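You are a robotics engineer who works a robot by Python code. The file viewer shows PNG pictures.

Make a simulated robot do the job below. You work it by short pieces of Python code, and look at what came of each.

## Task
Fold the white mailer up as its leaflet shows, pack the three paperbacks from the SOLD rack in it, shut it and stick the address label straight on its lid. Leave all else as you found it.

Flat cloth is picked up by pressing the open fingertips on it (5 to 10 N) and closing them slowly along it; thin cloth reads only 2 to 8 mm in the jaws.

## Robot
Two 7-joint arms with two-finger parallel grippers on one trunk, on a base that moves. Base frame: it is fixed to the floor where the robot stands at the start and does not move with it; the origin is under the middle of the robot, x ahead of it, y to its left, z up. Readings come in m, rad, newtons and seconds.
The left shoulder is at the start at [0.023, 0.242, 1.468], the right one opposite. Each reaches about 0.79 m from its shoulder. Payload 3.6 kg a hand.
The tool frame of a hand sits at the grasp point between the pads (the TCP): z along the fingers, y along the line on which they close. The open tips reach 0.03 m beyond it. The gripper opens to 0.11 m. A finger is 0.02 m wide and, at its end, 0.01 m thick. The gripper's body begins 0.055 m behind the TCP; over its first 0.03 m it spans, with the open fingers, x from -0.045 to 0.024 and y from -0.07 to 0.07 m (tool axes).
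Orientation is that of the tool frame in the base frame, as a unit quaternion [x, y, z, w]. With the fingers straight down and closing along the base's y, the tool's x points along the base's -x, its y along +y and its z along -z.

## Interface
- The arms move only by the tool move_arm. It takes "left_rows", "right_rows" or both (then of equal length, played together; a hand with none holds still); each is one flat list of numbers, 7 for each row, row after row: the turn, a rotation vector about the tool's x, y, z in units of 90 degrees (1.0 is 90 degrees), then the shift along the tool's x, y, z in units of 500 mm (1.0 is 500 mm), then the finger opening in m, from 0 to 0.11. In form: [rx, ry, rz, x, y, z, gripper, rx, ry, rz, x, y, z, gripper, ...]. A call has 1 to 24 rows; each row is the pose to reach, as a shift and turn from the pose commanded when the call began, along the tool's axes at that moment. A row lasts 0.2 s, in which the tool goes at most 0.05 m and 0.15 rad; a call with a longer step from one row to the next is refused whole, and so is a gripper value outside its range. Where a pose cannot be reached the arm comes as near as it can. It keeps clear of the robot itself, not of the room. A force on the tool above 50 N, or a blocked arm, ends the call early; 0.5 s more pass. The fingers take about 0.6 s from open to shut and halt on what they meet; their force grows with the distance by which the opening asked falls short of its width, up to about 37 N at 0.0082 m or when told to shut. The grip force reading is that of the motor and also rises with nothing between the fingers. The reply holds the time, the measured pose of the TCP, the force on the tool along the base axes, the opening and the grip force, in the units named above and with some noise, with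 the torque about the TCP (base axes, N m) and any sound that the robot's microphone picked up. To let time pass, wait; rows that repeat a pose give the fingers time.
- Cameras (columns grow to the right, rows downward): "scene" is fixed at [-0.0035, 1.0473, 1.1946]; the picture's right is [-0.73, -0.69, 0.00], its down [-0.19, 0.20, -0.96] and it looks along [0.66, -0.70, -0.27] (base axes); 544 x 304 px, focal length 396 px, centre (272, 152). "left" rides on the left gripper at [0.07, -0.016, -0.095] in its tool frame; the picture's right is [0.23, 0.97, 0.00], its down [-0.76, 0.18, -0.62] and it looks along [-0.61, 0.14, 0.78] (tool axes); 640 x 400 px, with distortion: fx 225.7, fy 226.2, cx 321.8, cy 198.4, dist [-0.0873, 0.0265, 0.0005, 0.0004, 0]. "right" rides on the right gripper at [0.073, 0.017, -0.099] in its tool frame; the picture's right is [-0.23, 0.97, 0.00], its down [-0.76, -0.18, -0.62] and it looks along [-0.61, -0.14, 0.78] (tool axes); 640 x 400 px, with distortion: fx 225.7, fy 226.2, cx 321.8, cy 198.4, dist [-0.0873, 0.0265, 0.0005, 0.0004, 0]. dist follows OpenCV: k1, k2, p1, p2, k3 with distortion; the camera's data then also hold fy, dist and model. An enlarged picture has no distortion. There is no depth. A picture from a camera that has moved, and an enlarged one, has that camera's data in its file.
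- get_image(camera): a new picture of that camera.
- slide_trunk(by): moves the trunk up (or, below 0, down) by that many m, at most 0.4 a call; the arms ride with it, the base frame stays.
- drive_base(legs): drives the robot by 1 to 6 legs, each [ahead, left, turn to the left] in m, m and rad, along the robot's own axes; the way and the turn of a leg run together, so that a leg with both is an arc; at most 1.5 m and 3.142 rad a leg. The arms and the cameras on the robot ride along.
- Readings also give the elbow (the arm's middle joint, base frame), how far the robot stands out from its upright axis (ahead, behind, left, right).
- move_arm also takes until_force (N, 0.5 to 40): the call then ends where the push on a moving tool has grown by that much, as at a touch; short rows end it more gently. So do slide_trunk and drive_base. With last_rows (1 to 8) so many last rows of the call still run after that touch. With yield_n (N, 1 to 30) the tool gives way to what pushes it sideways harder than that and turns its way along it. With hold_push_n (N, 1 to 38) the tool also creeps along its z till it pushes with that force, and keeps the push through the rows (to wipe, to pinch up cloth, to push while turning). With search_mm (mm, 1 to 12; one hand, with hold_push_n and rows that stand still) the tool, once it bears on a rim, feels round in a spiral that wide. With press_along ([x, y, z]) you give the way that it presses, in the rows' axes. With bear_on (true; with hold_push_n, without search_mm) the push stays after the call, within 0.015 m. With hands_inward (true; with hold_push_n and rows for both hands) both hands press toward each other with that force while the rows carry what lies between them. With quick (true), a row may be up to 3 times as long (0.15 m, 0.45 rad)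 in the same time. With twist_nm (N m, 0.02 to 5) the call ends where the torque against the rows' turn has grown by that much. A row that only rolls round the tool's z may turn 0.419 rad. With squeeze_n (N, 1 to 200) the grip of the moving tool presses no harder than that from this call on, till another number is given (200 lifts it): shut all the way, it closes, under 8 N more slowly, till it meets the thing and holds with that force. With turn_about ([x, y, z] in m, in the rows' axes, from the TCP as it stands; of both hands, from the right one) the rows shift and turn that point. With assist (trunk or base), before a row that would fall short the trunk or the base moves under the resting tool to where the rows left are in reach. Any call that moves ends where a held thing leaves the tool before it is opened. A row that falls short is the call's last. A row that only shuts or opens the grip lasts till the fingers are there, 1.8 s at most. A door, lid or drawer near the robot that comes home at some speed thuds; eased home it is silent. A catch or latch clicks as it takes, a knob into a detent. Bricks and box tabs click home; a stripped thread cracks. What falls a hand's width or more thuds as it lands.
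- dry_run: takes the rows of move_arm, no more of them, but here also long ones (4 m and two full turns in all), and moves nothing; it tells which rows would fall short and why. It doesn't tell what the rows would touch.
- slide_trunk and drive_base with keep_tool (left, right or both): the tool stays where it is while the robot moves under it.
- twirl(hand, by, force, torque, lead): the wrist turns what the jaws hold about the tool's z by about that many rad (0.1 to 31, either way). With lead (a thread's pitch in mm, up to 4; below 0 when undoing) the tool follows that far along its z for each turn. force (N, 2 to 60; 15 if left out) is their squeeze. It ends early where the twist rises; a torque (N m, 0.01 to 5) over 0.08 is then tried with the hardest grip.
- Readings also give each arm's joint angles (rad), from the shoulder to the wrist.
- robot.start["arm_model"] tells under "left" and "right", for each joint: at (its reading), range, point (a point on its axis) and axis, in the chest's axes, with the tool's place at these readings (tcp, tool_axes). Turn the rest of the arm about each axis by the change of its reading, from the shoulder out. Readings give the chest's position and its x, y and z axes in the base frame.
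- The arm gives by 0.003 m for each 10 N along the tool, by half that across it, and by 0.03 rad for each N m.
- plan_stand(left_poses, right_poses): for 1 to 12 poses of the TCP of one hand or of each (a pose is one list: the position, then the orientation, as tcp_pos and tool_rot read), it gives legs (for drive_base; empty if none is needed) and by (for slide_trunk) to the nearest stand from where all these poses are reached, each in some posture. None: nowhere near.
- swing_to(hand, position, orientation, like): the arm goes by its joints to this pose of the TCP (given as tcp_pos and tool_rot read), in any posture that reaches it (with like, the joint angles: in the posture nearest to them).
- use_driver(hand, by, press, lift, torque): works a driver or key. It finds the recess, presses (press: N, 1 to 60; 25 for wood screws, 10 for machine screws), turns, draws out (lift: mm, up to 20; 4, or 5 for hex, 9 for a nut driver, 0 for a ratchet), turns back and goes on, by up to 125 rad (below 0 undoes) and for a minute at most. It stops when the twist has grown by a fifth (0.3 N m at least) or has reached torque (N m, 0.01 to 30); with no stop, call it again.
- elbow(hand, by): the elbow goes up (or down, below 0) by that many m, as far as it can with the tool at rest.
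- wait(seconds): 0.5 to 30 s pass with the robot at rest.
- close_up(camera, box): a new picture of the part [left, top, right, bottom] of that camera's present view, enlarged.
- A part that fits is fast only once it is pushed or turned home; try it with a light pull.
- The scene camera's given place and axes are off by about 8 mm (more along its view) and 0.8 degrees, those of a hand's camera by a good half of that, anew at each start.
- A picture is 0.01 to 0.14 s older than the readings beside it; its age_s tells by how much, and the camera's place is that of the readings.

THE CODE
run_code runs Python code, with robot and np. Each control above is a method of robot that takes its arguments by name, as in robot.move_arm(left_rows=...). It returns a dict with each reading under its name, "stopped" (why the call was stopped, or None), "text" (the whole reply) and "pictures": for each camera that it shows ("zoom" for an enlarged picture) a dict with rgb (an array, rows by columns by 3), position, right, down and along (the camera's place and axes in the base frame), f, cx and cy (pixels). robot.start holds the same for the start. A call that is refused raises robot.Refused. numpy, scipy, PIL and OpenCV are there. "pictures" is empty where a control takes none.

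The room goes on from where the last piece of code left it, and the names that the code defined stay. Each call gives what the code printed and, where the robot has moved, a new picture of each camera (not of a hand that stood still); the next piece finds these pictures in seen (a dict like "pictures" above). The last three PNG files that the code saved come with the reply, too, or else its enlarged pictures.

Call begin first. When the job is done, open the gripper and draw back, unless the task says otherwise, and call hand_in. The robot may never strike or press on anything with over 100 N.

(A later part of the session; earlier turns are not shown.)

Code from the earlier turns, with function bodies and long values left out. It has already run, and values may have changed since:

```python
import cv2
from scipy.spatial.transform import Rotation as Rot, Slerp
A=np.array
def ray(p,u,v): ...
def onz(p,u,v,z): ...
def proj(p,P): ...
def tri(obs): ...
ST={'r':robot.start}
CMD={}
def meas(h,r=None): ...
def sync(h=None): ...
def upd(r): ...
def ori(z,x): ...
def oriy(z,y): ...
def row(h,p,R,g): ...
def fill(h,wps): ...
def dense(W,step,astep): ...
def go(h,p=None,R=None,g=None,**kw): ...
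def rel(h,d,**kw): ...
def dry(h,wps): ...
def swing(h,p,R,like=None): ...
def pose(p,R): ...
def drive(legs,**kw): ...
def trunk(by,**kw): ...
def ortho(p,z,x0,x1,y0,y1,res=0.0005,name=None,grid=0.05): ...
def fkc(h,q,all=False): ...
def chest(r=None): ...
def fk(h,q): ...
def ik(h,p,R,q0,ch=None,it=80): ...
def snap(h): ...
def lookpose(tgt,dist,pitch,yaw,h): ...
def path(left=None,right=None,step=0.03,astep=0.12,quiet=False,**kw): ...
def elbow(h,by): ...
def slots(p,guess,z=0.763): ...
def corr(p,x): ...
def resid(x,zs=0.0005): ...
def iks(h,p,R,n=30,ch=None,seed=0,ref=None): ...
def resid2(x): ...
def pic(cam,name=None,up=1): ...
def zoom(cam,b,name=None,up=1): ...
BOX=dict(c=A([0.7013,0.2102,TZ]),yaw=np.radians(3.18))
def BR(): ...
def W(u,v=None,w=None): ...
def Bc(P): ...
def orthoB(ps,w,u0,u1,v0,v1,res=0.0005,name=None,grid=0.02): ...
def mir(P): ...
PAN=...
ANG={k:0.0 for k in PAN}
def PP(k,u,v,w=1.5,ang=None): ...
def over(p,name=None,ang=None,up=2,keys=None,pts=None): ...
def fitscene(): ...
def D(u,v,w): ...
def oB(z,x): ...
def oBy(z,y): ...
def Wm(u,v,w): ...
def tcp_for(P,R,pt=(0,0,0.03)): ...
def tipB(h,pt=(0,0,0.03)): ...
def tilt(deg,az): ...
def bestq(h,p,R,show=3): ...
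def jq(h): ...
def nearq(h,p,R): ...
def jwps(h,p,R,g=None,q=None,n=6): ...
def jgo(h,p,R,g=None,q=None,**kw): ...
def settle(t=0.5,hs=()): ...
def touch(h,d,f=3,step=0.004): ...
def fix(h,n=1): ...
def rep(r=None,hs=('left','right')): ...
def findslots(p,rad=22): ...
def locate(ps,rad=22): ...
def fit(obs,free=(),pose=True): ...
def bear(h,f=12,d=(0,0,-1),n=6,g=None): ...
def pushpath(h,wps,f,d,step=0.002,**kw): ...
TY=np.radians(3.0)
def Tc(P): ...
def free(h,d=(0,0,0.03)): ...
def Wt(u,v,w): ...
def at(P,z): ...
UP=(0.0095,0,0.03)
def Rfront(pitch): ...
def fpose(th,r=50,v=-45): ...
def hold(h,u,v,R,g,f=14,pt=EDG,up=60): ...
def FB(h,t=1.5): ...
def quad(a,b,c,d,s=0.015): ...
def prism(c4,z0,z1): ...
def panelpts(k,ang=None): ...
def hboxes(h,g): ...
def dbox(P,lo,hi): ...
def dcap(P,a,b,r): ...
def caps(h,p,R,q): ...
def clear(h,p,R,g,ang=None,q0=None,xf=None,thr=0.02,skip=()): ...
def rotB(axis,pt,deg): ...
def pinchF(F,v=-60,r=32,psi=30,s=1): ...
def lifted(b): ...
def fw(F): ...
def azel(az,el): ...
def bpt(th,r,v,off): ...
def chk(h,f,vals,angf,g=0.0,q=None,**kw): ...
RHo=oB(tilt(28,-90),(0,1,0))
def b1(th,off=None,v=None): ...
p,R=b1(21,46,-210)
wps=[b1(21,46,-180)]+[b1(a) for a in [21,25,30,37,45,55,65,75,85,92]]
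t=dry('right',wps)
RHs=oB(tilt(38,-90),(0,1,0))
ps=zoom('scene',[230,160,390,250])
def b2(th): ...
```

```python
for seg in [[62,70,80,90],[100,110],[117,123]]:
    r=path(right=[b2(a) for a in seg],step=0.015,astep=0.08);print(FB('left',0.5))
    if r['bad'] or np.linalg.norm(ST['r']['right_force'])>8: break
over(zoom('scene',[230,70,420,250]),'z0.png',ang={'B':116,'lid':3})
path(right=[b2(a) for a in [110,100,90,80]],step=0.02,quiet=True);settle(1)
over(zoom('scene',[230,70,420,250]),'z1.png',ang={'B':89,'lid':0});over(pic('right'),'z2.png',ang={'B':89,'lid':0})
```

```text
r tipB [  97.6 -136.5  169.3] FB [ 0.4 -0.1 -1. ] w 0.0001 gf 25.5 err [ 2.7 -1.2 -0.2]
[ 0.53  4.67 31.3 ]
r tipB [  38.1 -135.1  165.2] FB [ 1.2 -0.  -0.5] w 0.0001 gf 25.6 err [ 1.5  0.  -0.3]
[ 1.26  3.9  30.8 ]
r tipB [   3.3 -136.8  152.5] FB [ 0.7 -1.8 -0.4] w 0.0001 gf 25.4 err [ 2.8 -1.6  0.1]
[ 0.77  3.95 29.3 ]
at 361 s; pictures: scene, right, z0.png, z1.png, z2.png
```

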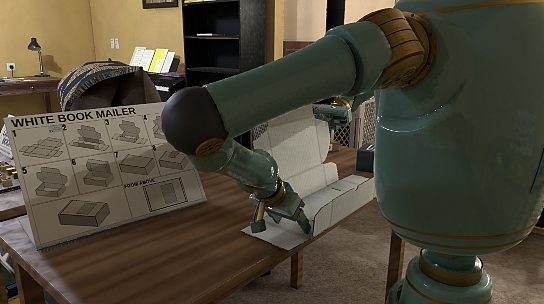

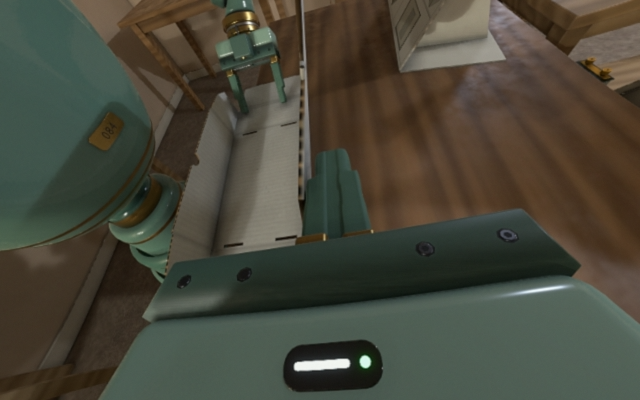

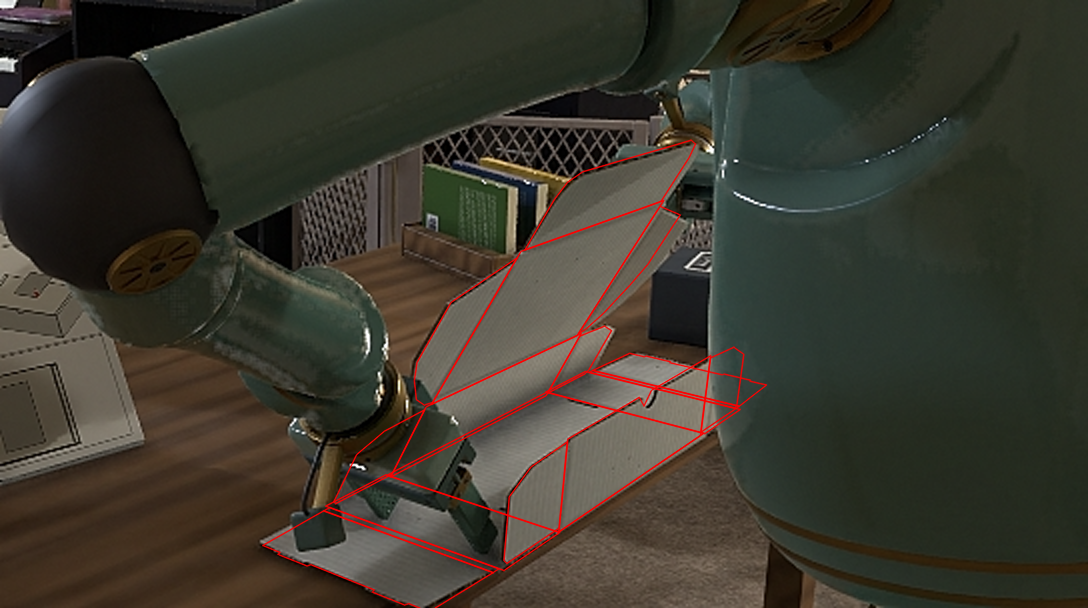

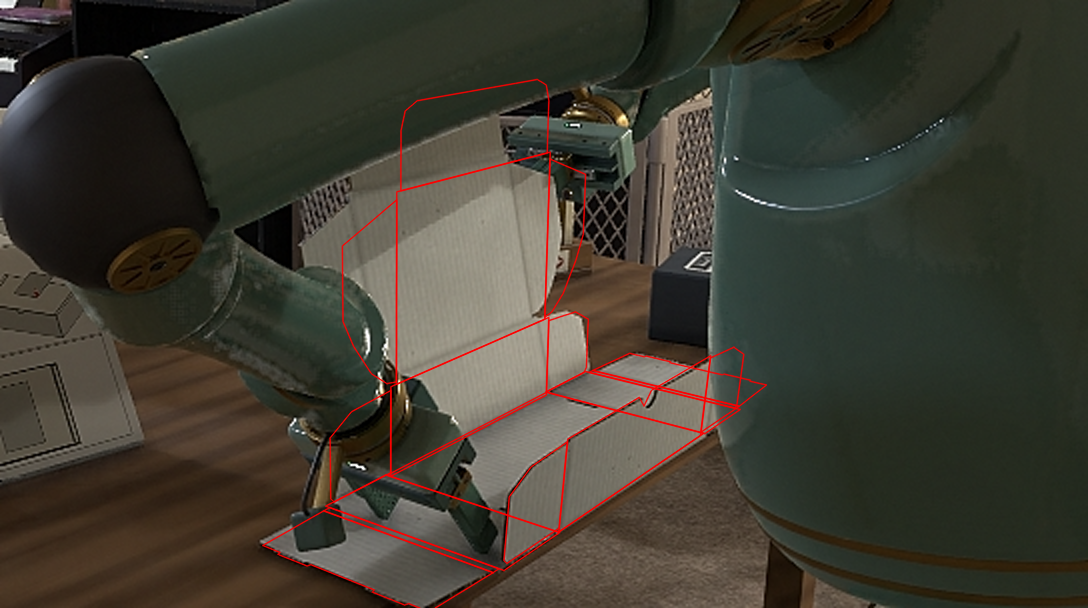

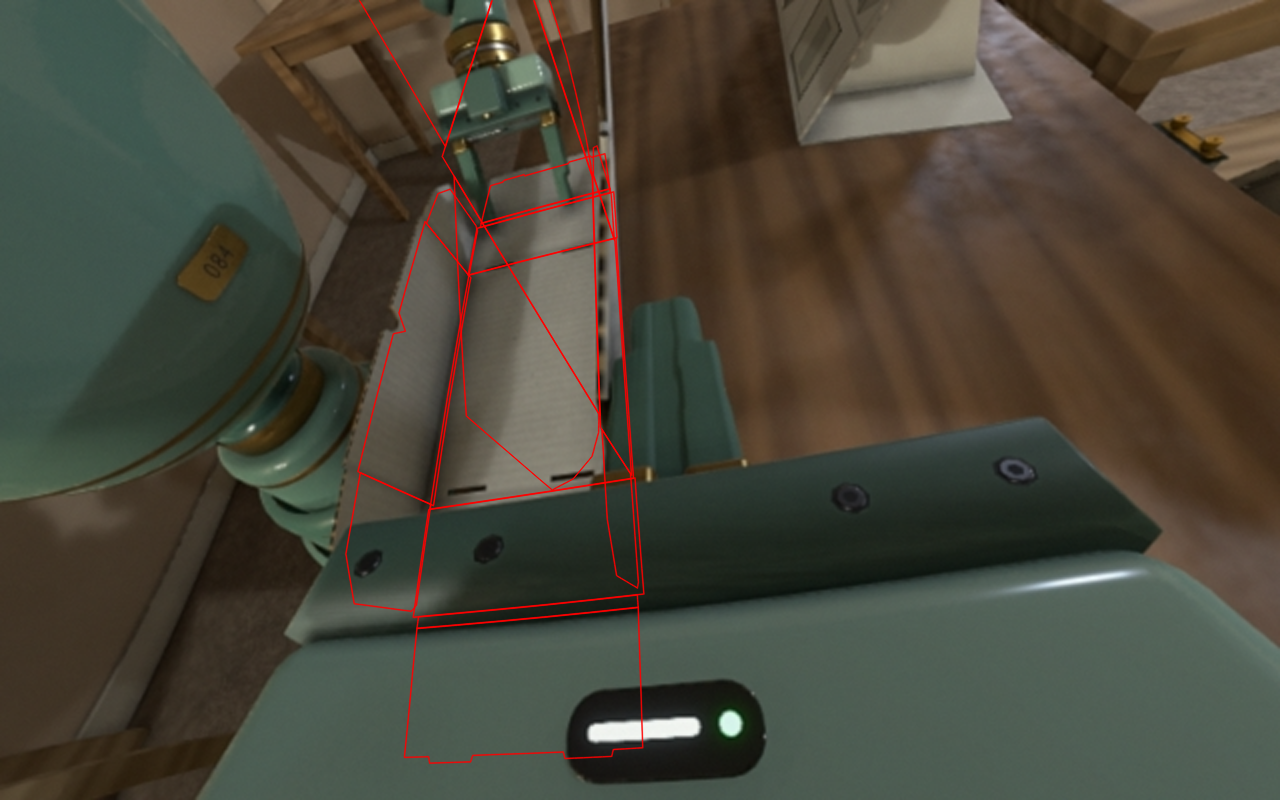

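```python
def edgefit(ps,keys,free,rng=14,st=1.0,show=True):
    # grid search of one crease angle by the image gradient along the given outline segments
    G=[]
    for p in ps:
        g=cv2.GaussianBlur(p['rgb'].astype(np.float32),(0,0),1.0);G.append((cv2.Sobel(g,cv2.CV_32F,1,0),cv2.Sobel(g,cv2.CV_32F,0,1)))
    best=[]
    for a in ANG[free]+np.arange(-rng,rng+0.1,st):
        sc=0
        for p,(gx,gy) in zip(ps,G):
            for k,(u0,v0),(u1,v1) in keys:
                Q=np.linspace(PP(k,u0,v0,ang={free:a}),PP(k,u1,v1,ang={free:a}),25);uv=proj(p,Q);t=uv[-1]-uv[0];n=A([-t[1],t[0]])/np.linalg.norm(t)
                ok=(uv[:,0]>1)&(uv[:,1]>1)&(uv[:,0]<gx.shape[1]-2)&(uv[:,1]<gx.shape[0]-2);i=uv[ok].round().astype(int)
                sc+=np.abs(gx[i[:,1],i[:,0]]*n[0]+gy[i[:,1],i[:,0]]*n[1]).sum()
        best.append((sc,a))
    best.sort(reverse=True)
    if show: print(free,[(round(a,1),int(s/100)) for s,a in best[:4]])
    return best[0][1]
path(right=[b2(a) for a in [70,62]],quiet=True);settle(1)
ANG.update(B=78,lid=0)
p1=zoom('scene',[230,90,400,230]);over(p1,'z0.png')
path(right=[b2(a) for a in [70,80,90,100,110,117,123]],step=0.015,astep=0.08);settle(5)
path(right=[b2(a) for a in [110,100,90,80,70]],step=0.02,quiet=True);settle(1)
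p2=zoom('scene',[230,90,400,230]);over(p2,'z1.png')
```

```text
r tipB [   2.3 -135.1  152.2] FB [ 0.6  0.3 -0.2] w 0.0001 gf 25.6 err [1.7 0.  0. ]
at 374 s; pictures: scene, right, z0.png, z1.png
```

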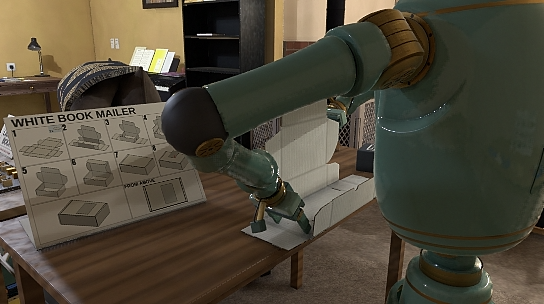

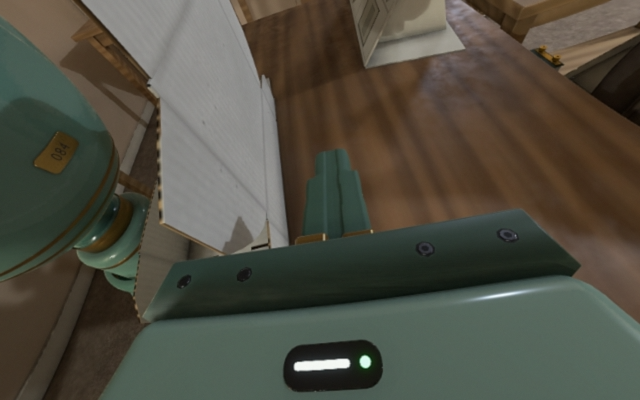

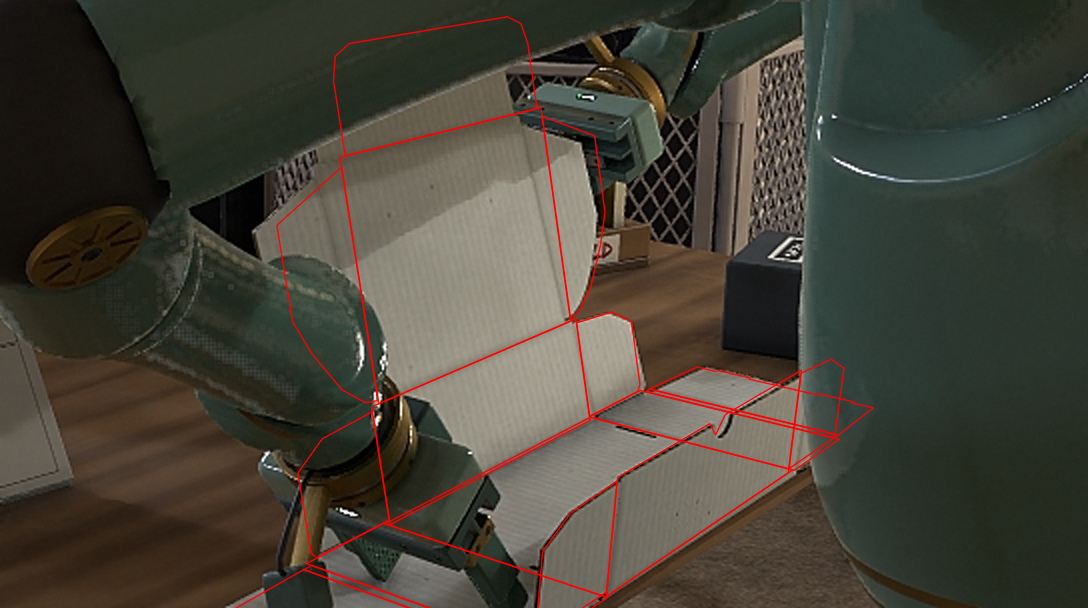

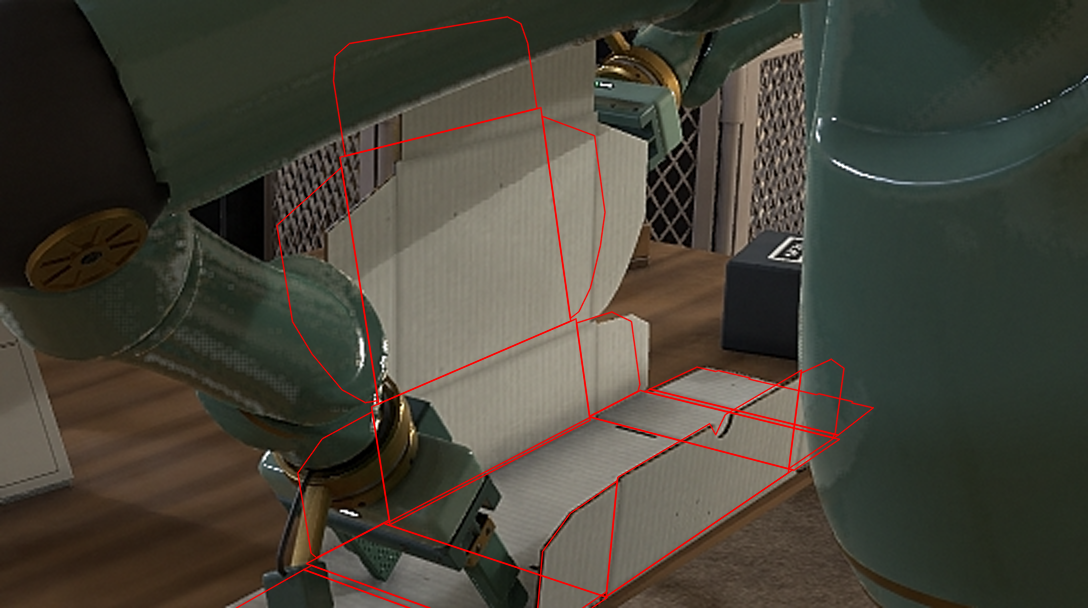

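```python
KB=[('eBR',(84,-190),(132,-190)),('eBR',(132,-190),(145,-165))]
KL=[('tuck',(305,-105),(340,-105)),('dR',(217,-174),(273,-174)),('dL',(273,174),(296,110))]
ANG['B']=edgefit([p2],KB,'B',20);ANG['lid']=edgefit([p2],KL,'lid')
settle(10);p3=zoom('scene',[230,90,400,230])
ANG['B']=edgefit([p3],KB,'B');ANG['lid']=edgefit([p3],KL,'lid')
ANG['F']=edgefit([p3],[('F',(-149,20),(-149,110)),('F',(-149,-20),(-149,-110)),('eFL',(-84,190),(-131,190))],'F',8)
over(p3,'z0.png');over(pic('right'),'z1.png')
```

```text
B [(np.float64(97.0), 260), (np.float64(96.0), 251), (np.float64(98.0), 247), (np.float64(95.0), 241)]
lid [(np.float64(-10.0), 326), (np.float64(-9.0), 240), (np.float64(-11.0), 203), (np.float64(12.0), 145)]
B [(np.float64(97.0), 263), (np.float64(96.0), 260), (np.float64(95.0), 252), (np.float64(98.0), 245)]
lid [(np.float64(-10.0), 329), (np.float64(-11.0), 217), (np.float64(-9.0), 209), (np.float64(-12.0), 114)]
F [(np.float64(88.5), 290), (np.float64(87.5), 259), (np.float64(89.5), 237), (np.float64(86.5), 215)]
at 384 s; pictures: scene, z0.png, z1.png
```

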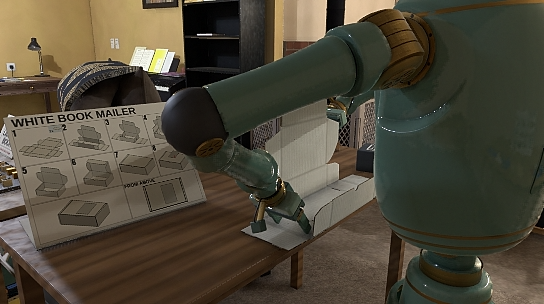

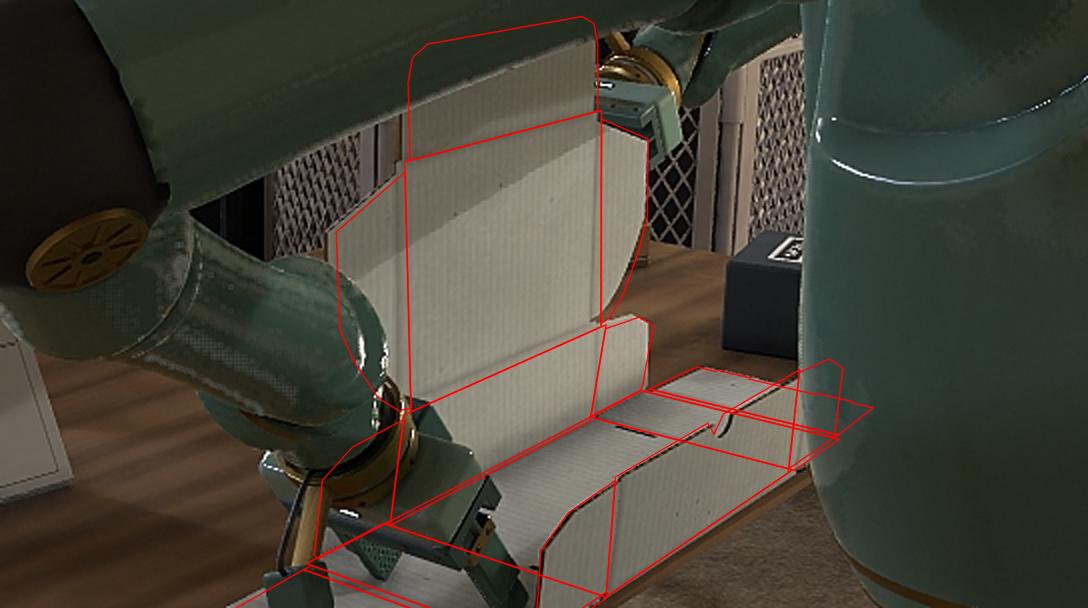

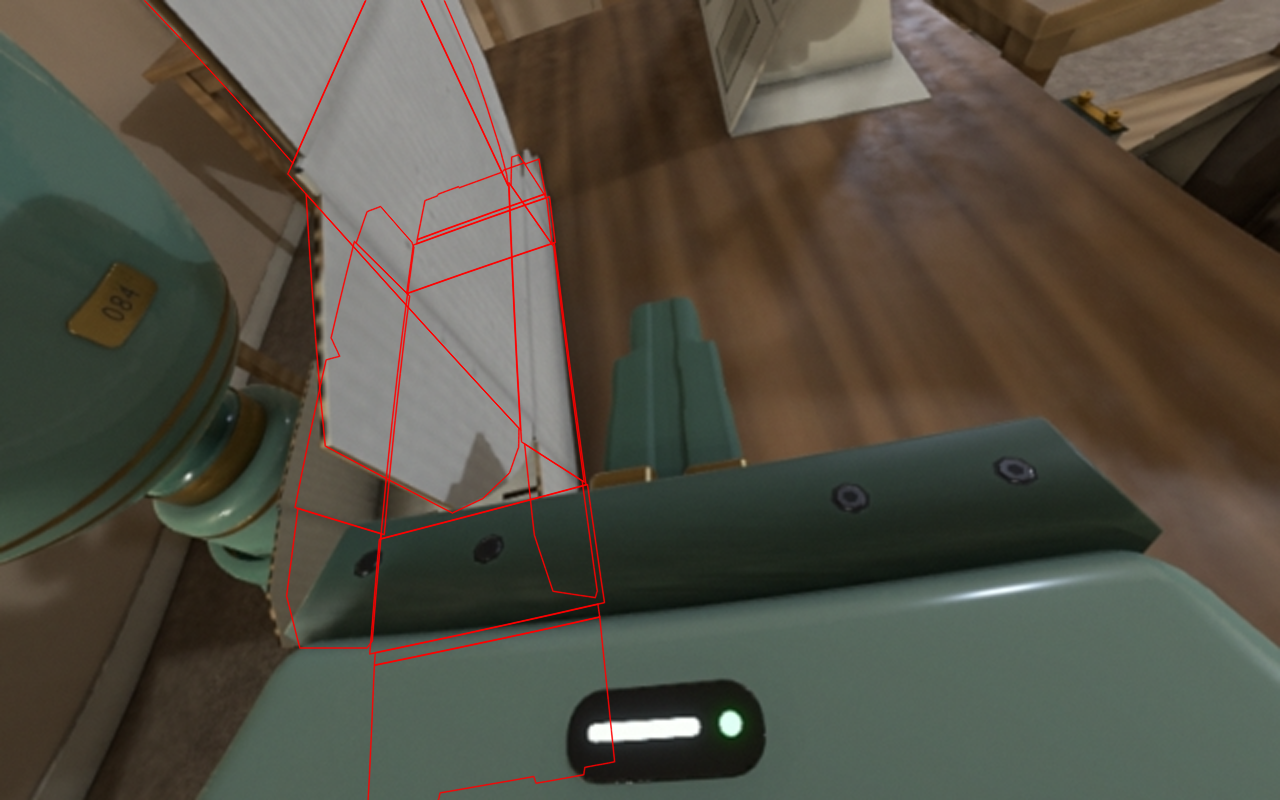

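```python
ANG.update(B=90.5,lid=-3,F=88)
def frame(k,ang=None):
    o=PP(k,0,0,1.5,ang);return o,np.stack([PP(k,1000,0,1.5,ang)-o,PP(k,0,1000,1.5,ang)-o,PP(k,0,0,1001.5,ang)-o],1)
def fpts(g,which=(1,-1)):
    P=[]
    for s in which:
        for z in np.arange(-0.055,0.0301,0.0025):
            t=0.01 if z>0.008 else 0.016
            for x in (-0.0098,0.0098):
                for y in (g/2,g/2+t-(0.001 if z>0.028 else 0)): P.append([x,s*y,z])
    return A(P)
def place(k,u,v,R,g=0.0,side=-1,ang=None,gap=0.0,which=(1,-1),ref=None):
    o,M=frame(k,ang);ref=(0,0,0.03) if ref is None else ref
    p=o+M@A([u/1000,v/1000,0])-R.apply(ref)
    L=(p+R.apply(fpts(g,which))-o)@M*1000;poly=A(PAN[k][3],np.float32)
    ins=A([cv2.pointPolygonTest(poly,(float(a),float(b)),True)>-1 for a,b in L[:,:2]])
    d=(side*L[ins,2]).min()
    return p+M[:,2]*side*(1.5+gap-d)/1000,R
def earpose(s,e,a,gap=0,r=55,hgt=24):
    k='e'+('B' if e>0 else 'F')+('L' if s>0 else 'R')
    yaw=np.interp(a,[0,60,115],[25,5,-18]) if e>0 else np.interp(a,[0,60,115],[25,10,0])
    d=A([-e*np.sin(np.radians(yaw)),-s*np.cos(np.radians(yaw))]);R=oB(azel(np.degrees(np.arctan2(d[1],d[0])),42),(0,0,1))
    return place(k,e*(77+hgt),s*(117+r),R,ang={k:a},gap=gap)
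def unhold(h,up=0.03):
    bear(h,2,n=6);free(h,(0,0,up))
go('right',CMD['right'][0]+D(0.02,-0.07,0),quiet=True)
unhold('left',0.03);go('left',CMD['left'][0]+D(0,0.02,0.11),quiet=True)
RM=oB((0,0,-1),(-1,0,0))
print(clear('left',tcp_for(Wm(-8,30,3),RM),RM,0.11,q0=nearq('left',tcp_for(Wm(-8,30,3),RM),RM)))
for e in (1,-1):
    k='eBR' if e>0 else 'eFR'
    chk('right',lambda a:earpose(-1,e,a),[0,30,60,90,115],lambda a:{k:a},q=jq('right'),skip=(k,))
```

```text
l tipB [-13.1 177.7   8.3] FB [-0.4 -0.8  0.2] w 0.0747 gf 0.0 err [0. 0. 0.]
(array([ 1.3055,  0.2637, -1.8223,  1.9013,  1.5643, -1.6575,  2.3289]), ['f+~base:2', 'f-~base:2'])
r 0 [ 1.56  0.65 -2.2   1.22 -0.79  1.28 -2.49] [ 0.58 -0.19  1.12] ['cam~dR:17']
r 30 [ 1.57  0.81 -2.21  1.49 -0.74  0.99 -2.28] [ 0.55 -0.23  1.13] ['cam~dR:7']
r 60 [ 1.58  0.92 -2.24  1.73 -0.7   0.68 -2.05] [ 0.53 -0.25  1.13] ['cam~dR:-1']
r 90 [ 1.58  0.95 -2.3   1.93 -0.65  0.29 -1.76] [ 0.52 -0.26  1.13] ['cam~dR:17']
r 115 [ 1.61  0.88 -2.39  2.04 -0.56 -0.06 -1.53] [ 0.53 -0.25  1.14] ['body~eFR:19', 'body~dR:19']
r 0 [ 1.42  1.36 -2.41  2.28 -0.52 -0.1  -1.9 ] [ 0.4  -0.32  1.14] []
r 30 [ 1.61  1.24 -2.5   2.18 -0.46  0.07 -1.99] [ 0.44 -0.31  1.15] ['lim[ 1.61  1.24 -2.5   2.18 -0.46  0.07 -1.99]']
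r 60 [ 1.67  1.1  -2.49  2.09 -0.46  0.18 -2.  ] [ 0.48 -0.29  1.15] ['lim[ 1.67  1.1  -2.49  2.09 -0.46  0.18 -2.  ]']
r 90 [ 1.67  0.96 -2.47  2.04 -0.45  0.21 -1.98] [ 0.51 -0.27  1.15] ['lim[ 1.67  0.96 -2.47  2.04 -0.45  0.21 -1.98]']
r 115 [ 1.67  0.87 -2.46  2.02 -0.45  0.22 -1.97] [ 0.54 -0.25  1.15] ['lim[ 1.67  0.87 -2.46  2.02 -0.45  0.22 -1.97]']
at 389 s; pictures: scene, right, left
```

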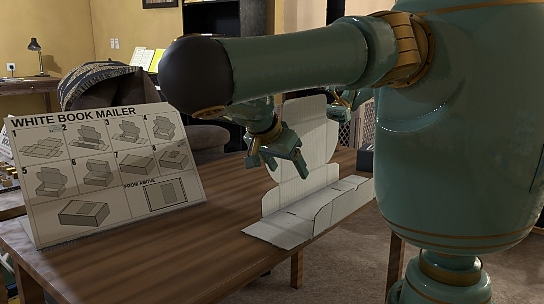

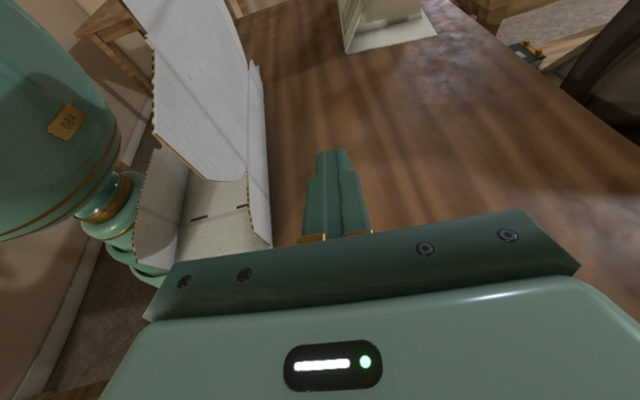

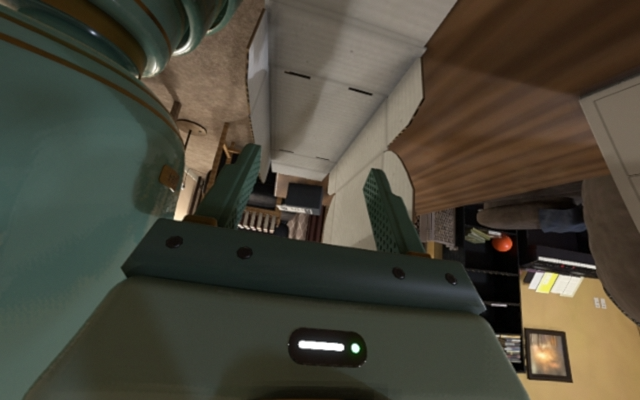

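```python
def earpose(s,e,a,gap=0,r=55,hgt=24):
    k='e'+('B' if e>0 else 'F')+('L' if s>0 else 'R')
    yaw=np.interp(a,[0,45,85,115],[22,5,-10,-15]) if e>0 else np.interp(a,[0,60,115],[15,8,0])
    d=A([-e*np.sin(np.radians(yaw)),-s*np.cos(np.radians(yaw))]);R=oB(azel(np.degrees(np.arctan2(d[1],d[0])),32),(0,0,1))
    return place(k,e*(77+hgt),s*(117+r),R,ang={k:a},gap=gap)
jgo('left',Wm(-25,120,190),RM,0.11)
jgo('left',Wm(-10,30,130),RM,0.11);settle()
locate([zoom('scene',[230,160,390,250]),pic('left'),pic('right')])
hold('left',-8,30,RM,0.11,22,pt=(0,0,0.03))
locate([zoom('scene',[230,160,390,250]),pic('left'),pic('right')])
for e in (1,-1):
    k='eBR' if e>0 else 'eFR'
    chk('right',lambda a:earpose(-1,e,a),[0,30,60,90,115],lambda a:{k:a},q=jq('right'),skip=(k,))
p,R=earpose(-1,1,0,gap=10)
print(dry('right',[(p+D(0.02,-0.03,0.04),R),(p,R)]+[earpose(-1,1,a) for a in range(0,116,10)]))
over(pic('right'),'z0.png');over(pic('left'),'z1.png')
```

```text
l tipB [-24.8 121.2 158.8] FB [ 0.1 -0.   0. ] w 0.11 gf 0.0 err [ 0.1  1.1 -1.2]
l tipB [ -9.3  30.1 100.6] FB [ 0.2 -0.2  0.7] w 0.11 gf 0.0 err [ 0.7 -0.   0.6]
scene {0: array([ 0.5, -1. ]), 2: array([-2.8, -0.9])}
left {0: array([-2.2, -0.5]), 1: array([-0.7,  1.7]), 2: array([-6.1,  1.2])}
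right {}
BOX [0.5883 0.2078 0.76  ] 4.33
l tipB [-6.9 29.5  1.7] FB [ 0.2  2.  23.4] w 0.1096 gf 0.0 err [0. 0. 0.]
scene {0: array([ 1.2, -1. ])}
left {1: array([1.8, 1.1]), 2: array([ 1. , -0.3])}
right {}
BOX [0.5895 0.2078 0.76  ] 4.07
r 0 [ 1.45  0.66 -2.15  1.11 -0.68  1.41 -2.65] [ 0.57 -0.19  1.1 ] []
r 30 [ 1.44  0.86 -2.12  1.43 -0.58  1.06 -2.45] [ 0.53 -0.24  1.11] ['fore~printer:16', 'wrist~printer:-2']
r 60 [ 1.39  1.   -2.1   1.69 -0.47  0.71 -2.3 ] [ 0.5  -0.27  1.11] ['fore~printer:16', 'wrist~printer:8']
r 90 [ 1.3   1.05 -2.05  1.88 -0.34  0.36 -2.19] [ 0.48 -0.28  1.1 ] []
r 115 [ 1.24  1.02 -2.01  1.94 -0.27  0.19 -2.14] [ 0.48 -0.27  1.09] ['body~eFR:18']
r 0 [ 1.09  1.37 -2.06  2.11 -0.11  0.31 -2.65] [ 0.39 -0.32  1.12] []
r 30 [ 1.26  1.29 -2.15  2.04 -0.25  0.39 -2.48] [ 0.41 -0.31  1.12] []
r 60 [ 1.35  1.18 -2.18  1.98 -0.3   0.41 -2.39] [ 0.45 -0.3   1.12] []
r 90 [ 1.4   1.06 -2.21  1.95 -0.32  0.41 -2.33] [ 0.48 -0.28  1.11] []
r 115 [ 1.42  0.98 -2.23  1.94 -0.33  0.41 -2.3 ] [ 0.5  -0.27  1.11] []
every row is in reach
at 399 s; pictures: scene, left, z0.png, z1.png
```

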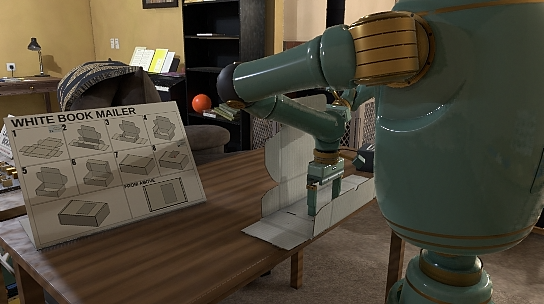

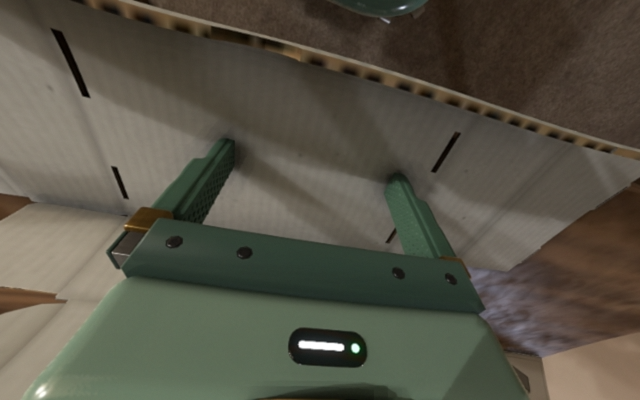

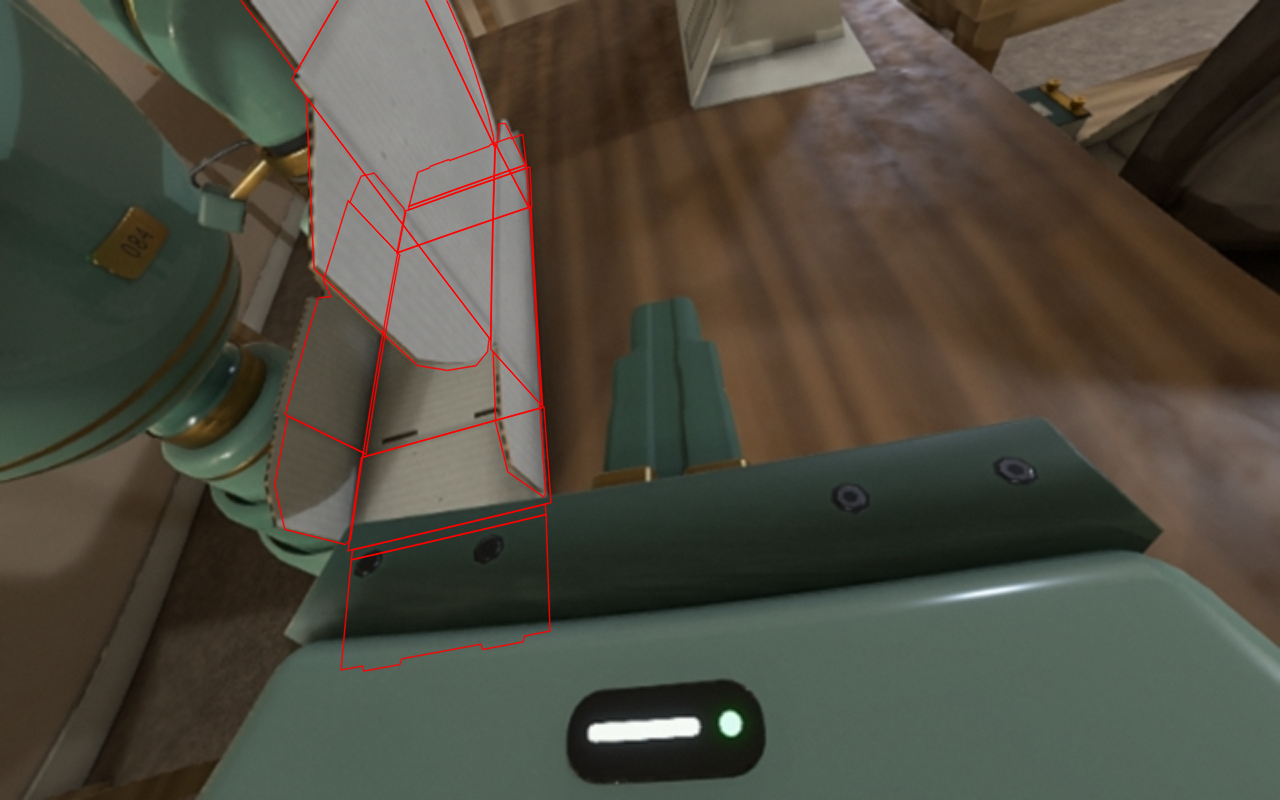

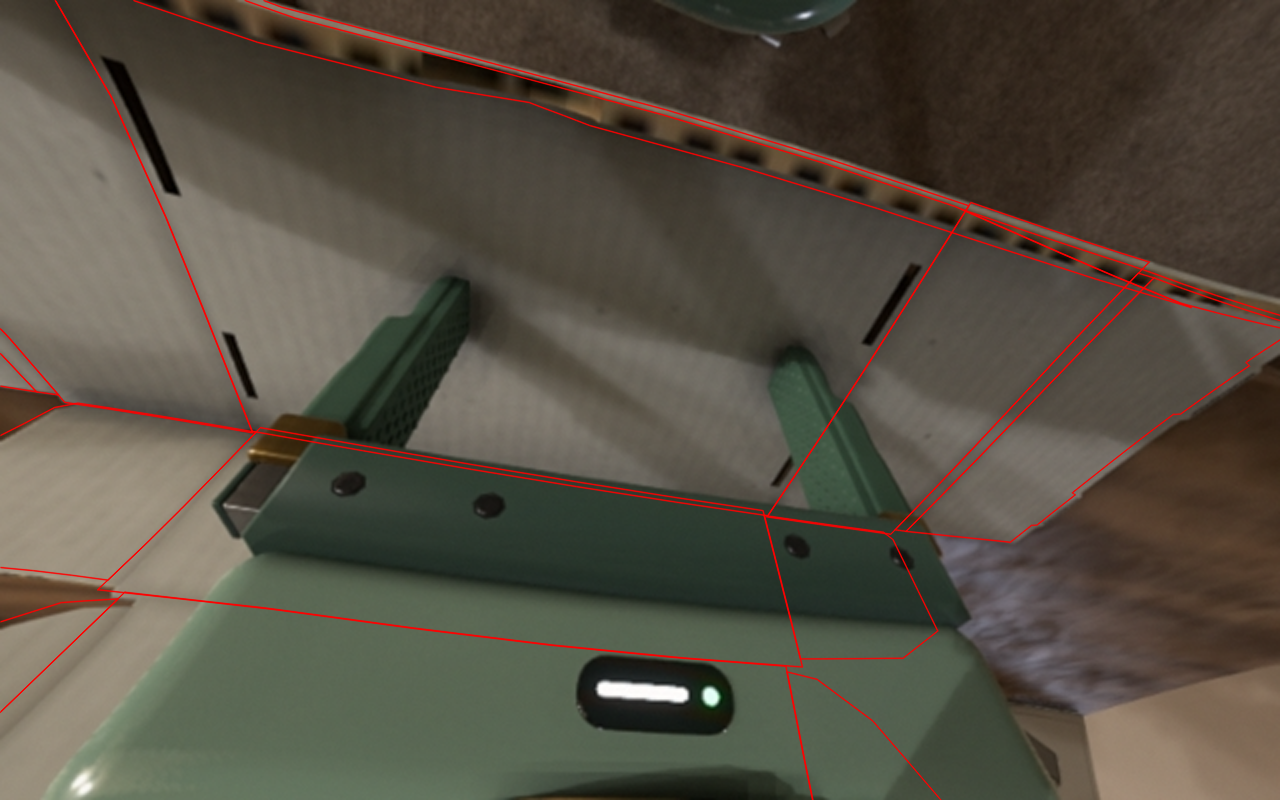

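```python
unhold('left',0.03);go('left',Wm(-15,30,165),quiet=True)
go('right',CMD['right'][0]+D(-0.03,-0.02,0.03),quiet=True)
drive([[-0.05,0.065,0]],keep_tool='both')
locate([zoom('scene',[230,160,390,250]),pic('left')])
RP=oB(tilt(15,-90),(0,1,0));pP=tcp_for(Wm(-77.7,20,35),RP)
print(clear('left',pP,RP,0.03,q0=nearq('left',pP,RP)))
jgo('left',pP+[0,0,0.085],RP,0.03)
go('left',pP,step=0.02);go('left',g=0.0,squeeze_n=20,quiet=True);settle(0.6,['left'])
cn=Wt(55,78,0);dR=Rot.from_euler('z',TY-BOX['yaw']);pn=cn+dR.apply(pP-BOX['c'])
go('left',pn+[0,0,0.0005],dR*RP,step=0.012);BOX['c']=cn;BOX['yaw']=TY
go('left',g=0.03,quiet=True);settle(0.5);free('left',(0,0,0.09))
p=zoom('scene',[190,90,400,260]);locate([zoom('scene',[200,170,370,260]),pic('left'),pic('right')]);over(p,'z0.png')
```

```text
l tipB [-8.2 29.5  1.9] FB [-0.5 -0.4  1.3] w 0.1099 gf 0.0 err [0. 0. 0.]
l tipB [-16.3  28.4 135.8] FB [-0.  -0.3 -0.6] w 0.11 gf 0.0 err [0. 0. 0.]
r tipB [ 151.1 -224.4  181.9] FB [-0.6  0.1 -0.3] w 0.0001 gf 25.6 err [0. 0. 0.]
[0.1933, 0.2853, -0.0] [0.614, 0.296, 0.303, 0.552] [0.2528, 0.2847, 1.1844]
scene {0: array([-0.4, -0.8]), 2: array([ 1.3, -0.8])}
left {0: array([-3.2, -1.3]), 1: array([-2.4, -0.7]), 2: array([-2.1, -0.9])}
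BOX [0.5883 0.2067 0.76  ] 4.43
(array([ 1.3882,  0.1748, -1.8633,  1.9615,  1.4038, -1.3565,  0.7977]), [])
l tipB [-76.4  21.2 119.2] FB [-0.2 -0.7 -0.1] w 0.0299 gf 0.0 err [ 1.2  1.3 -0.8]
l tipB [-77.4  19.3  35. ] FB [-0.1 -0.2 -0.4] w 0.0299 gf 0.0 err [ 0.3 -0.7  0. ]
l tipB [-77.2  19.1  34.9] FB [ 0.2  0.3 -0.1] w 0.0028 gf 19.0 err [ 0.5 -0.9 -0.1]
l tipB [-69.1  96.9  33.9] FB [-0.2  1.1 -0.2] w 0.0028 gf 19.0 err [ 1.  -0.  -1.6]
scene {0: array([ 0.9, -0.4]), 2: array([ 1.7, -0.3])}
left {0: array([-0.2,  0.4]), 2: array([-2.7,  3.2])}
right {2: array([0.5, 2.4])}
BOX [0.5895 0.2831 0.76  ] 2.88
at 418 s; pictures: scene, right, left, z0.png
```

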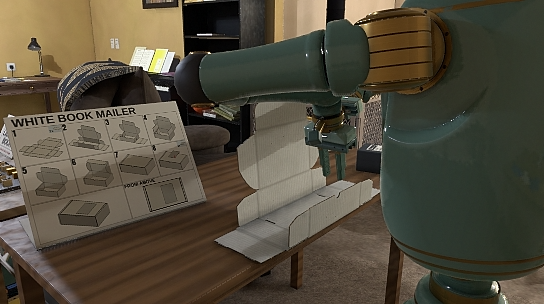

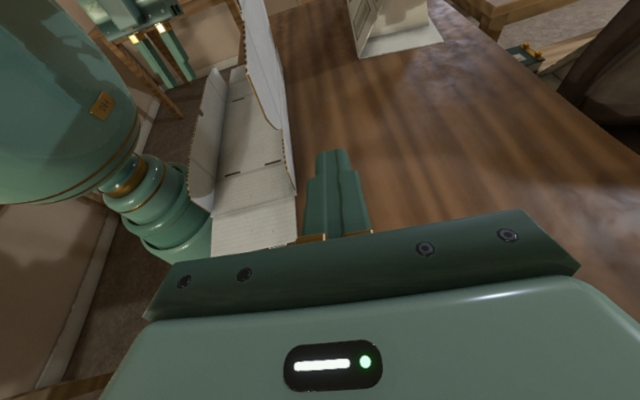

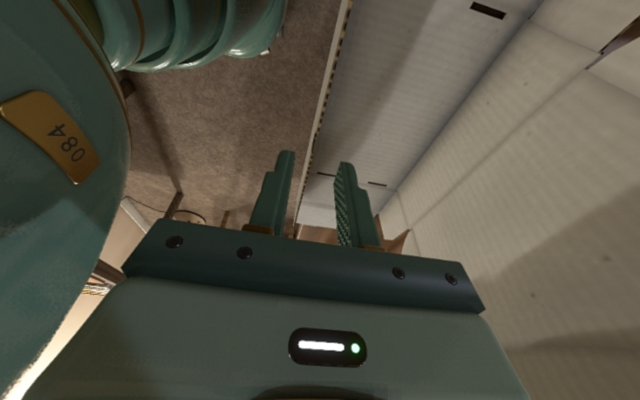

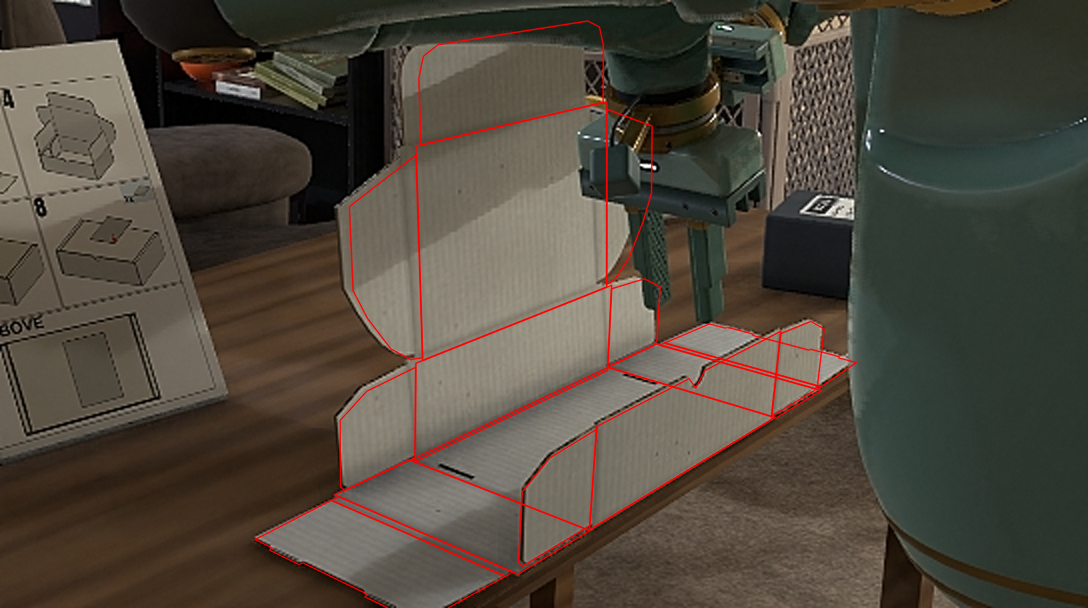

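```python
ANG.update(B=88.5,lid=-3.5)
RM=oB((0,0,-1),(-1,0,0))
jgo('left',Wm(-30,30,165),RM,0.11,squeeze_n=200)
hold('left',-8,30,RM,0.11,20,pt=(0,0,0.03),up=110)
locate([zoom('scene',[200,170,370,260]),pic('left')])
chk('right',lambda a:earpose(-1,1,a),[0,30,60,90,115],lambda a:{'eBR':a},q=jq('right'),skip=('eBR',))
def doear(h,s,e,top=112,dwell=4,first=True):
    k='e'+('B' if e>0 else 'F')+('L' if s>0 else 'R')
    wps=[earpose(s,e,a) for a in np.linspace(ANG[k],top,13)]
    t=dry(h,wps)
    if 'every row' not in t: print(t);return
    for seg in (wps[:4],wps[4:9],wps[9:]):
        r=path(**{h:seg},step=0.012,astep=0.08)
        if r['bad'] or np.linalg.norm(r[h+'_force'])>7: print('abort');return
    settle(dwell,[h])
    path(**{h:[earpose(s,e,a,gap=0 if a>95 else 6) for a in (100,88,75)]},quiet=True,step=0.012);settle(0.7);ANG[k]=88
p,R=earpose(-1,1,0,gap=10)
jgo('right',p+D(0.03,-0.04,0.05),R);go('right',p,R,step=0.02)
doear('right',-1,1)
over(pic('right'),'z0.png');over(pic('left'),'z1.png');over(zoom('scene',[230,120,400,250]),'z2.png')
```

```text
l tipB [-29.9  30.8 136.5] FB [ 0.4 -0.4 -0.4] w 0.1103 gf 0.0 err [0.1 1.  1.5]
l tipB [-8.5 31.1  3.3] FB [-0.4  2.1 17.5] w 0.1103 gf 0.0 err [0. 0. 0.]
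scene {0: array([ 0.8, -1.4])}
left {1: array([0.7, 0.1]), 2: array([0.4, 0.1])}
BOX [0.59   0.2828 0.76  ] 2.73
r 0 [ 1.4   0.49 -2.14  0.77 -0.68  1.61 -2.74] [ 0.54 -0.08  1.08] []
r 30 [ 1.43  0.73 -2.1   1.22 -0.55  1.17 -2.48] [ 0.5  -0.15  1.1 ] []
r 60 [ 1.41  0.89 -2.08  1.53 -0.43  0.78 -2.29] [ 0.47 -0.18  1.1 ] []
r 90 [ 1.34  0.94 -2.03  1.74 -0.31  0.42 -2.16] [ 0.46 -0.19  1.1 ] []
r 115 [ 1.31  0.91 -2.    1.8  -0.24  0.24 -2.09] [ 0.46 -0.19  1.09] ['body~eFR:19']
r tipB [ 131.1 -212.6   76.2] FB [0.7 0.2 0.3] w 0.0001 gf 25.5 err [ 1.2 -0.5  1.4]
r tipB [ 101.  -172.7   25. ] FB [-0.1 -0.3  0.4] w 0.0001 gf 25.8 err [ 1.2 -0.6  0.2]
r tipB [  62.7 -169.3   27.3] FB [ 0.6  0.6 -0.6] w 0.0001 gf 25.3 err [0.  1.9 1.4]
r tipB [  28.9 -140.1   27.6] FB [ 0.8 -0.5 -0.2] w 0.0001 gf 25.7 err [1.5 0.8 0.8]
r tipB [  25.4 -103.7   27.8] FB [ 1.2 -0.7 -0.2] w 0.0001 gf 25.3 err [ 1.6 -0.1  0.9]
r tipB [  25.3 -104.    27.9] FB [ 0.3 -1.2  0. ] w 0.0001 gf 25.8 err [ 1.5 -0.4  1. ]
at 440 s; pictures: scene, right, left, z0.png, z1.png, z2.png
```

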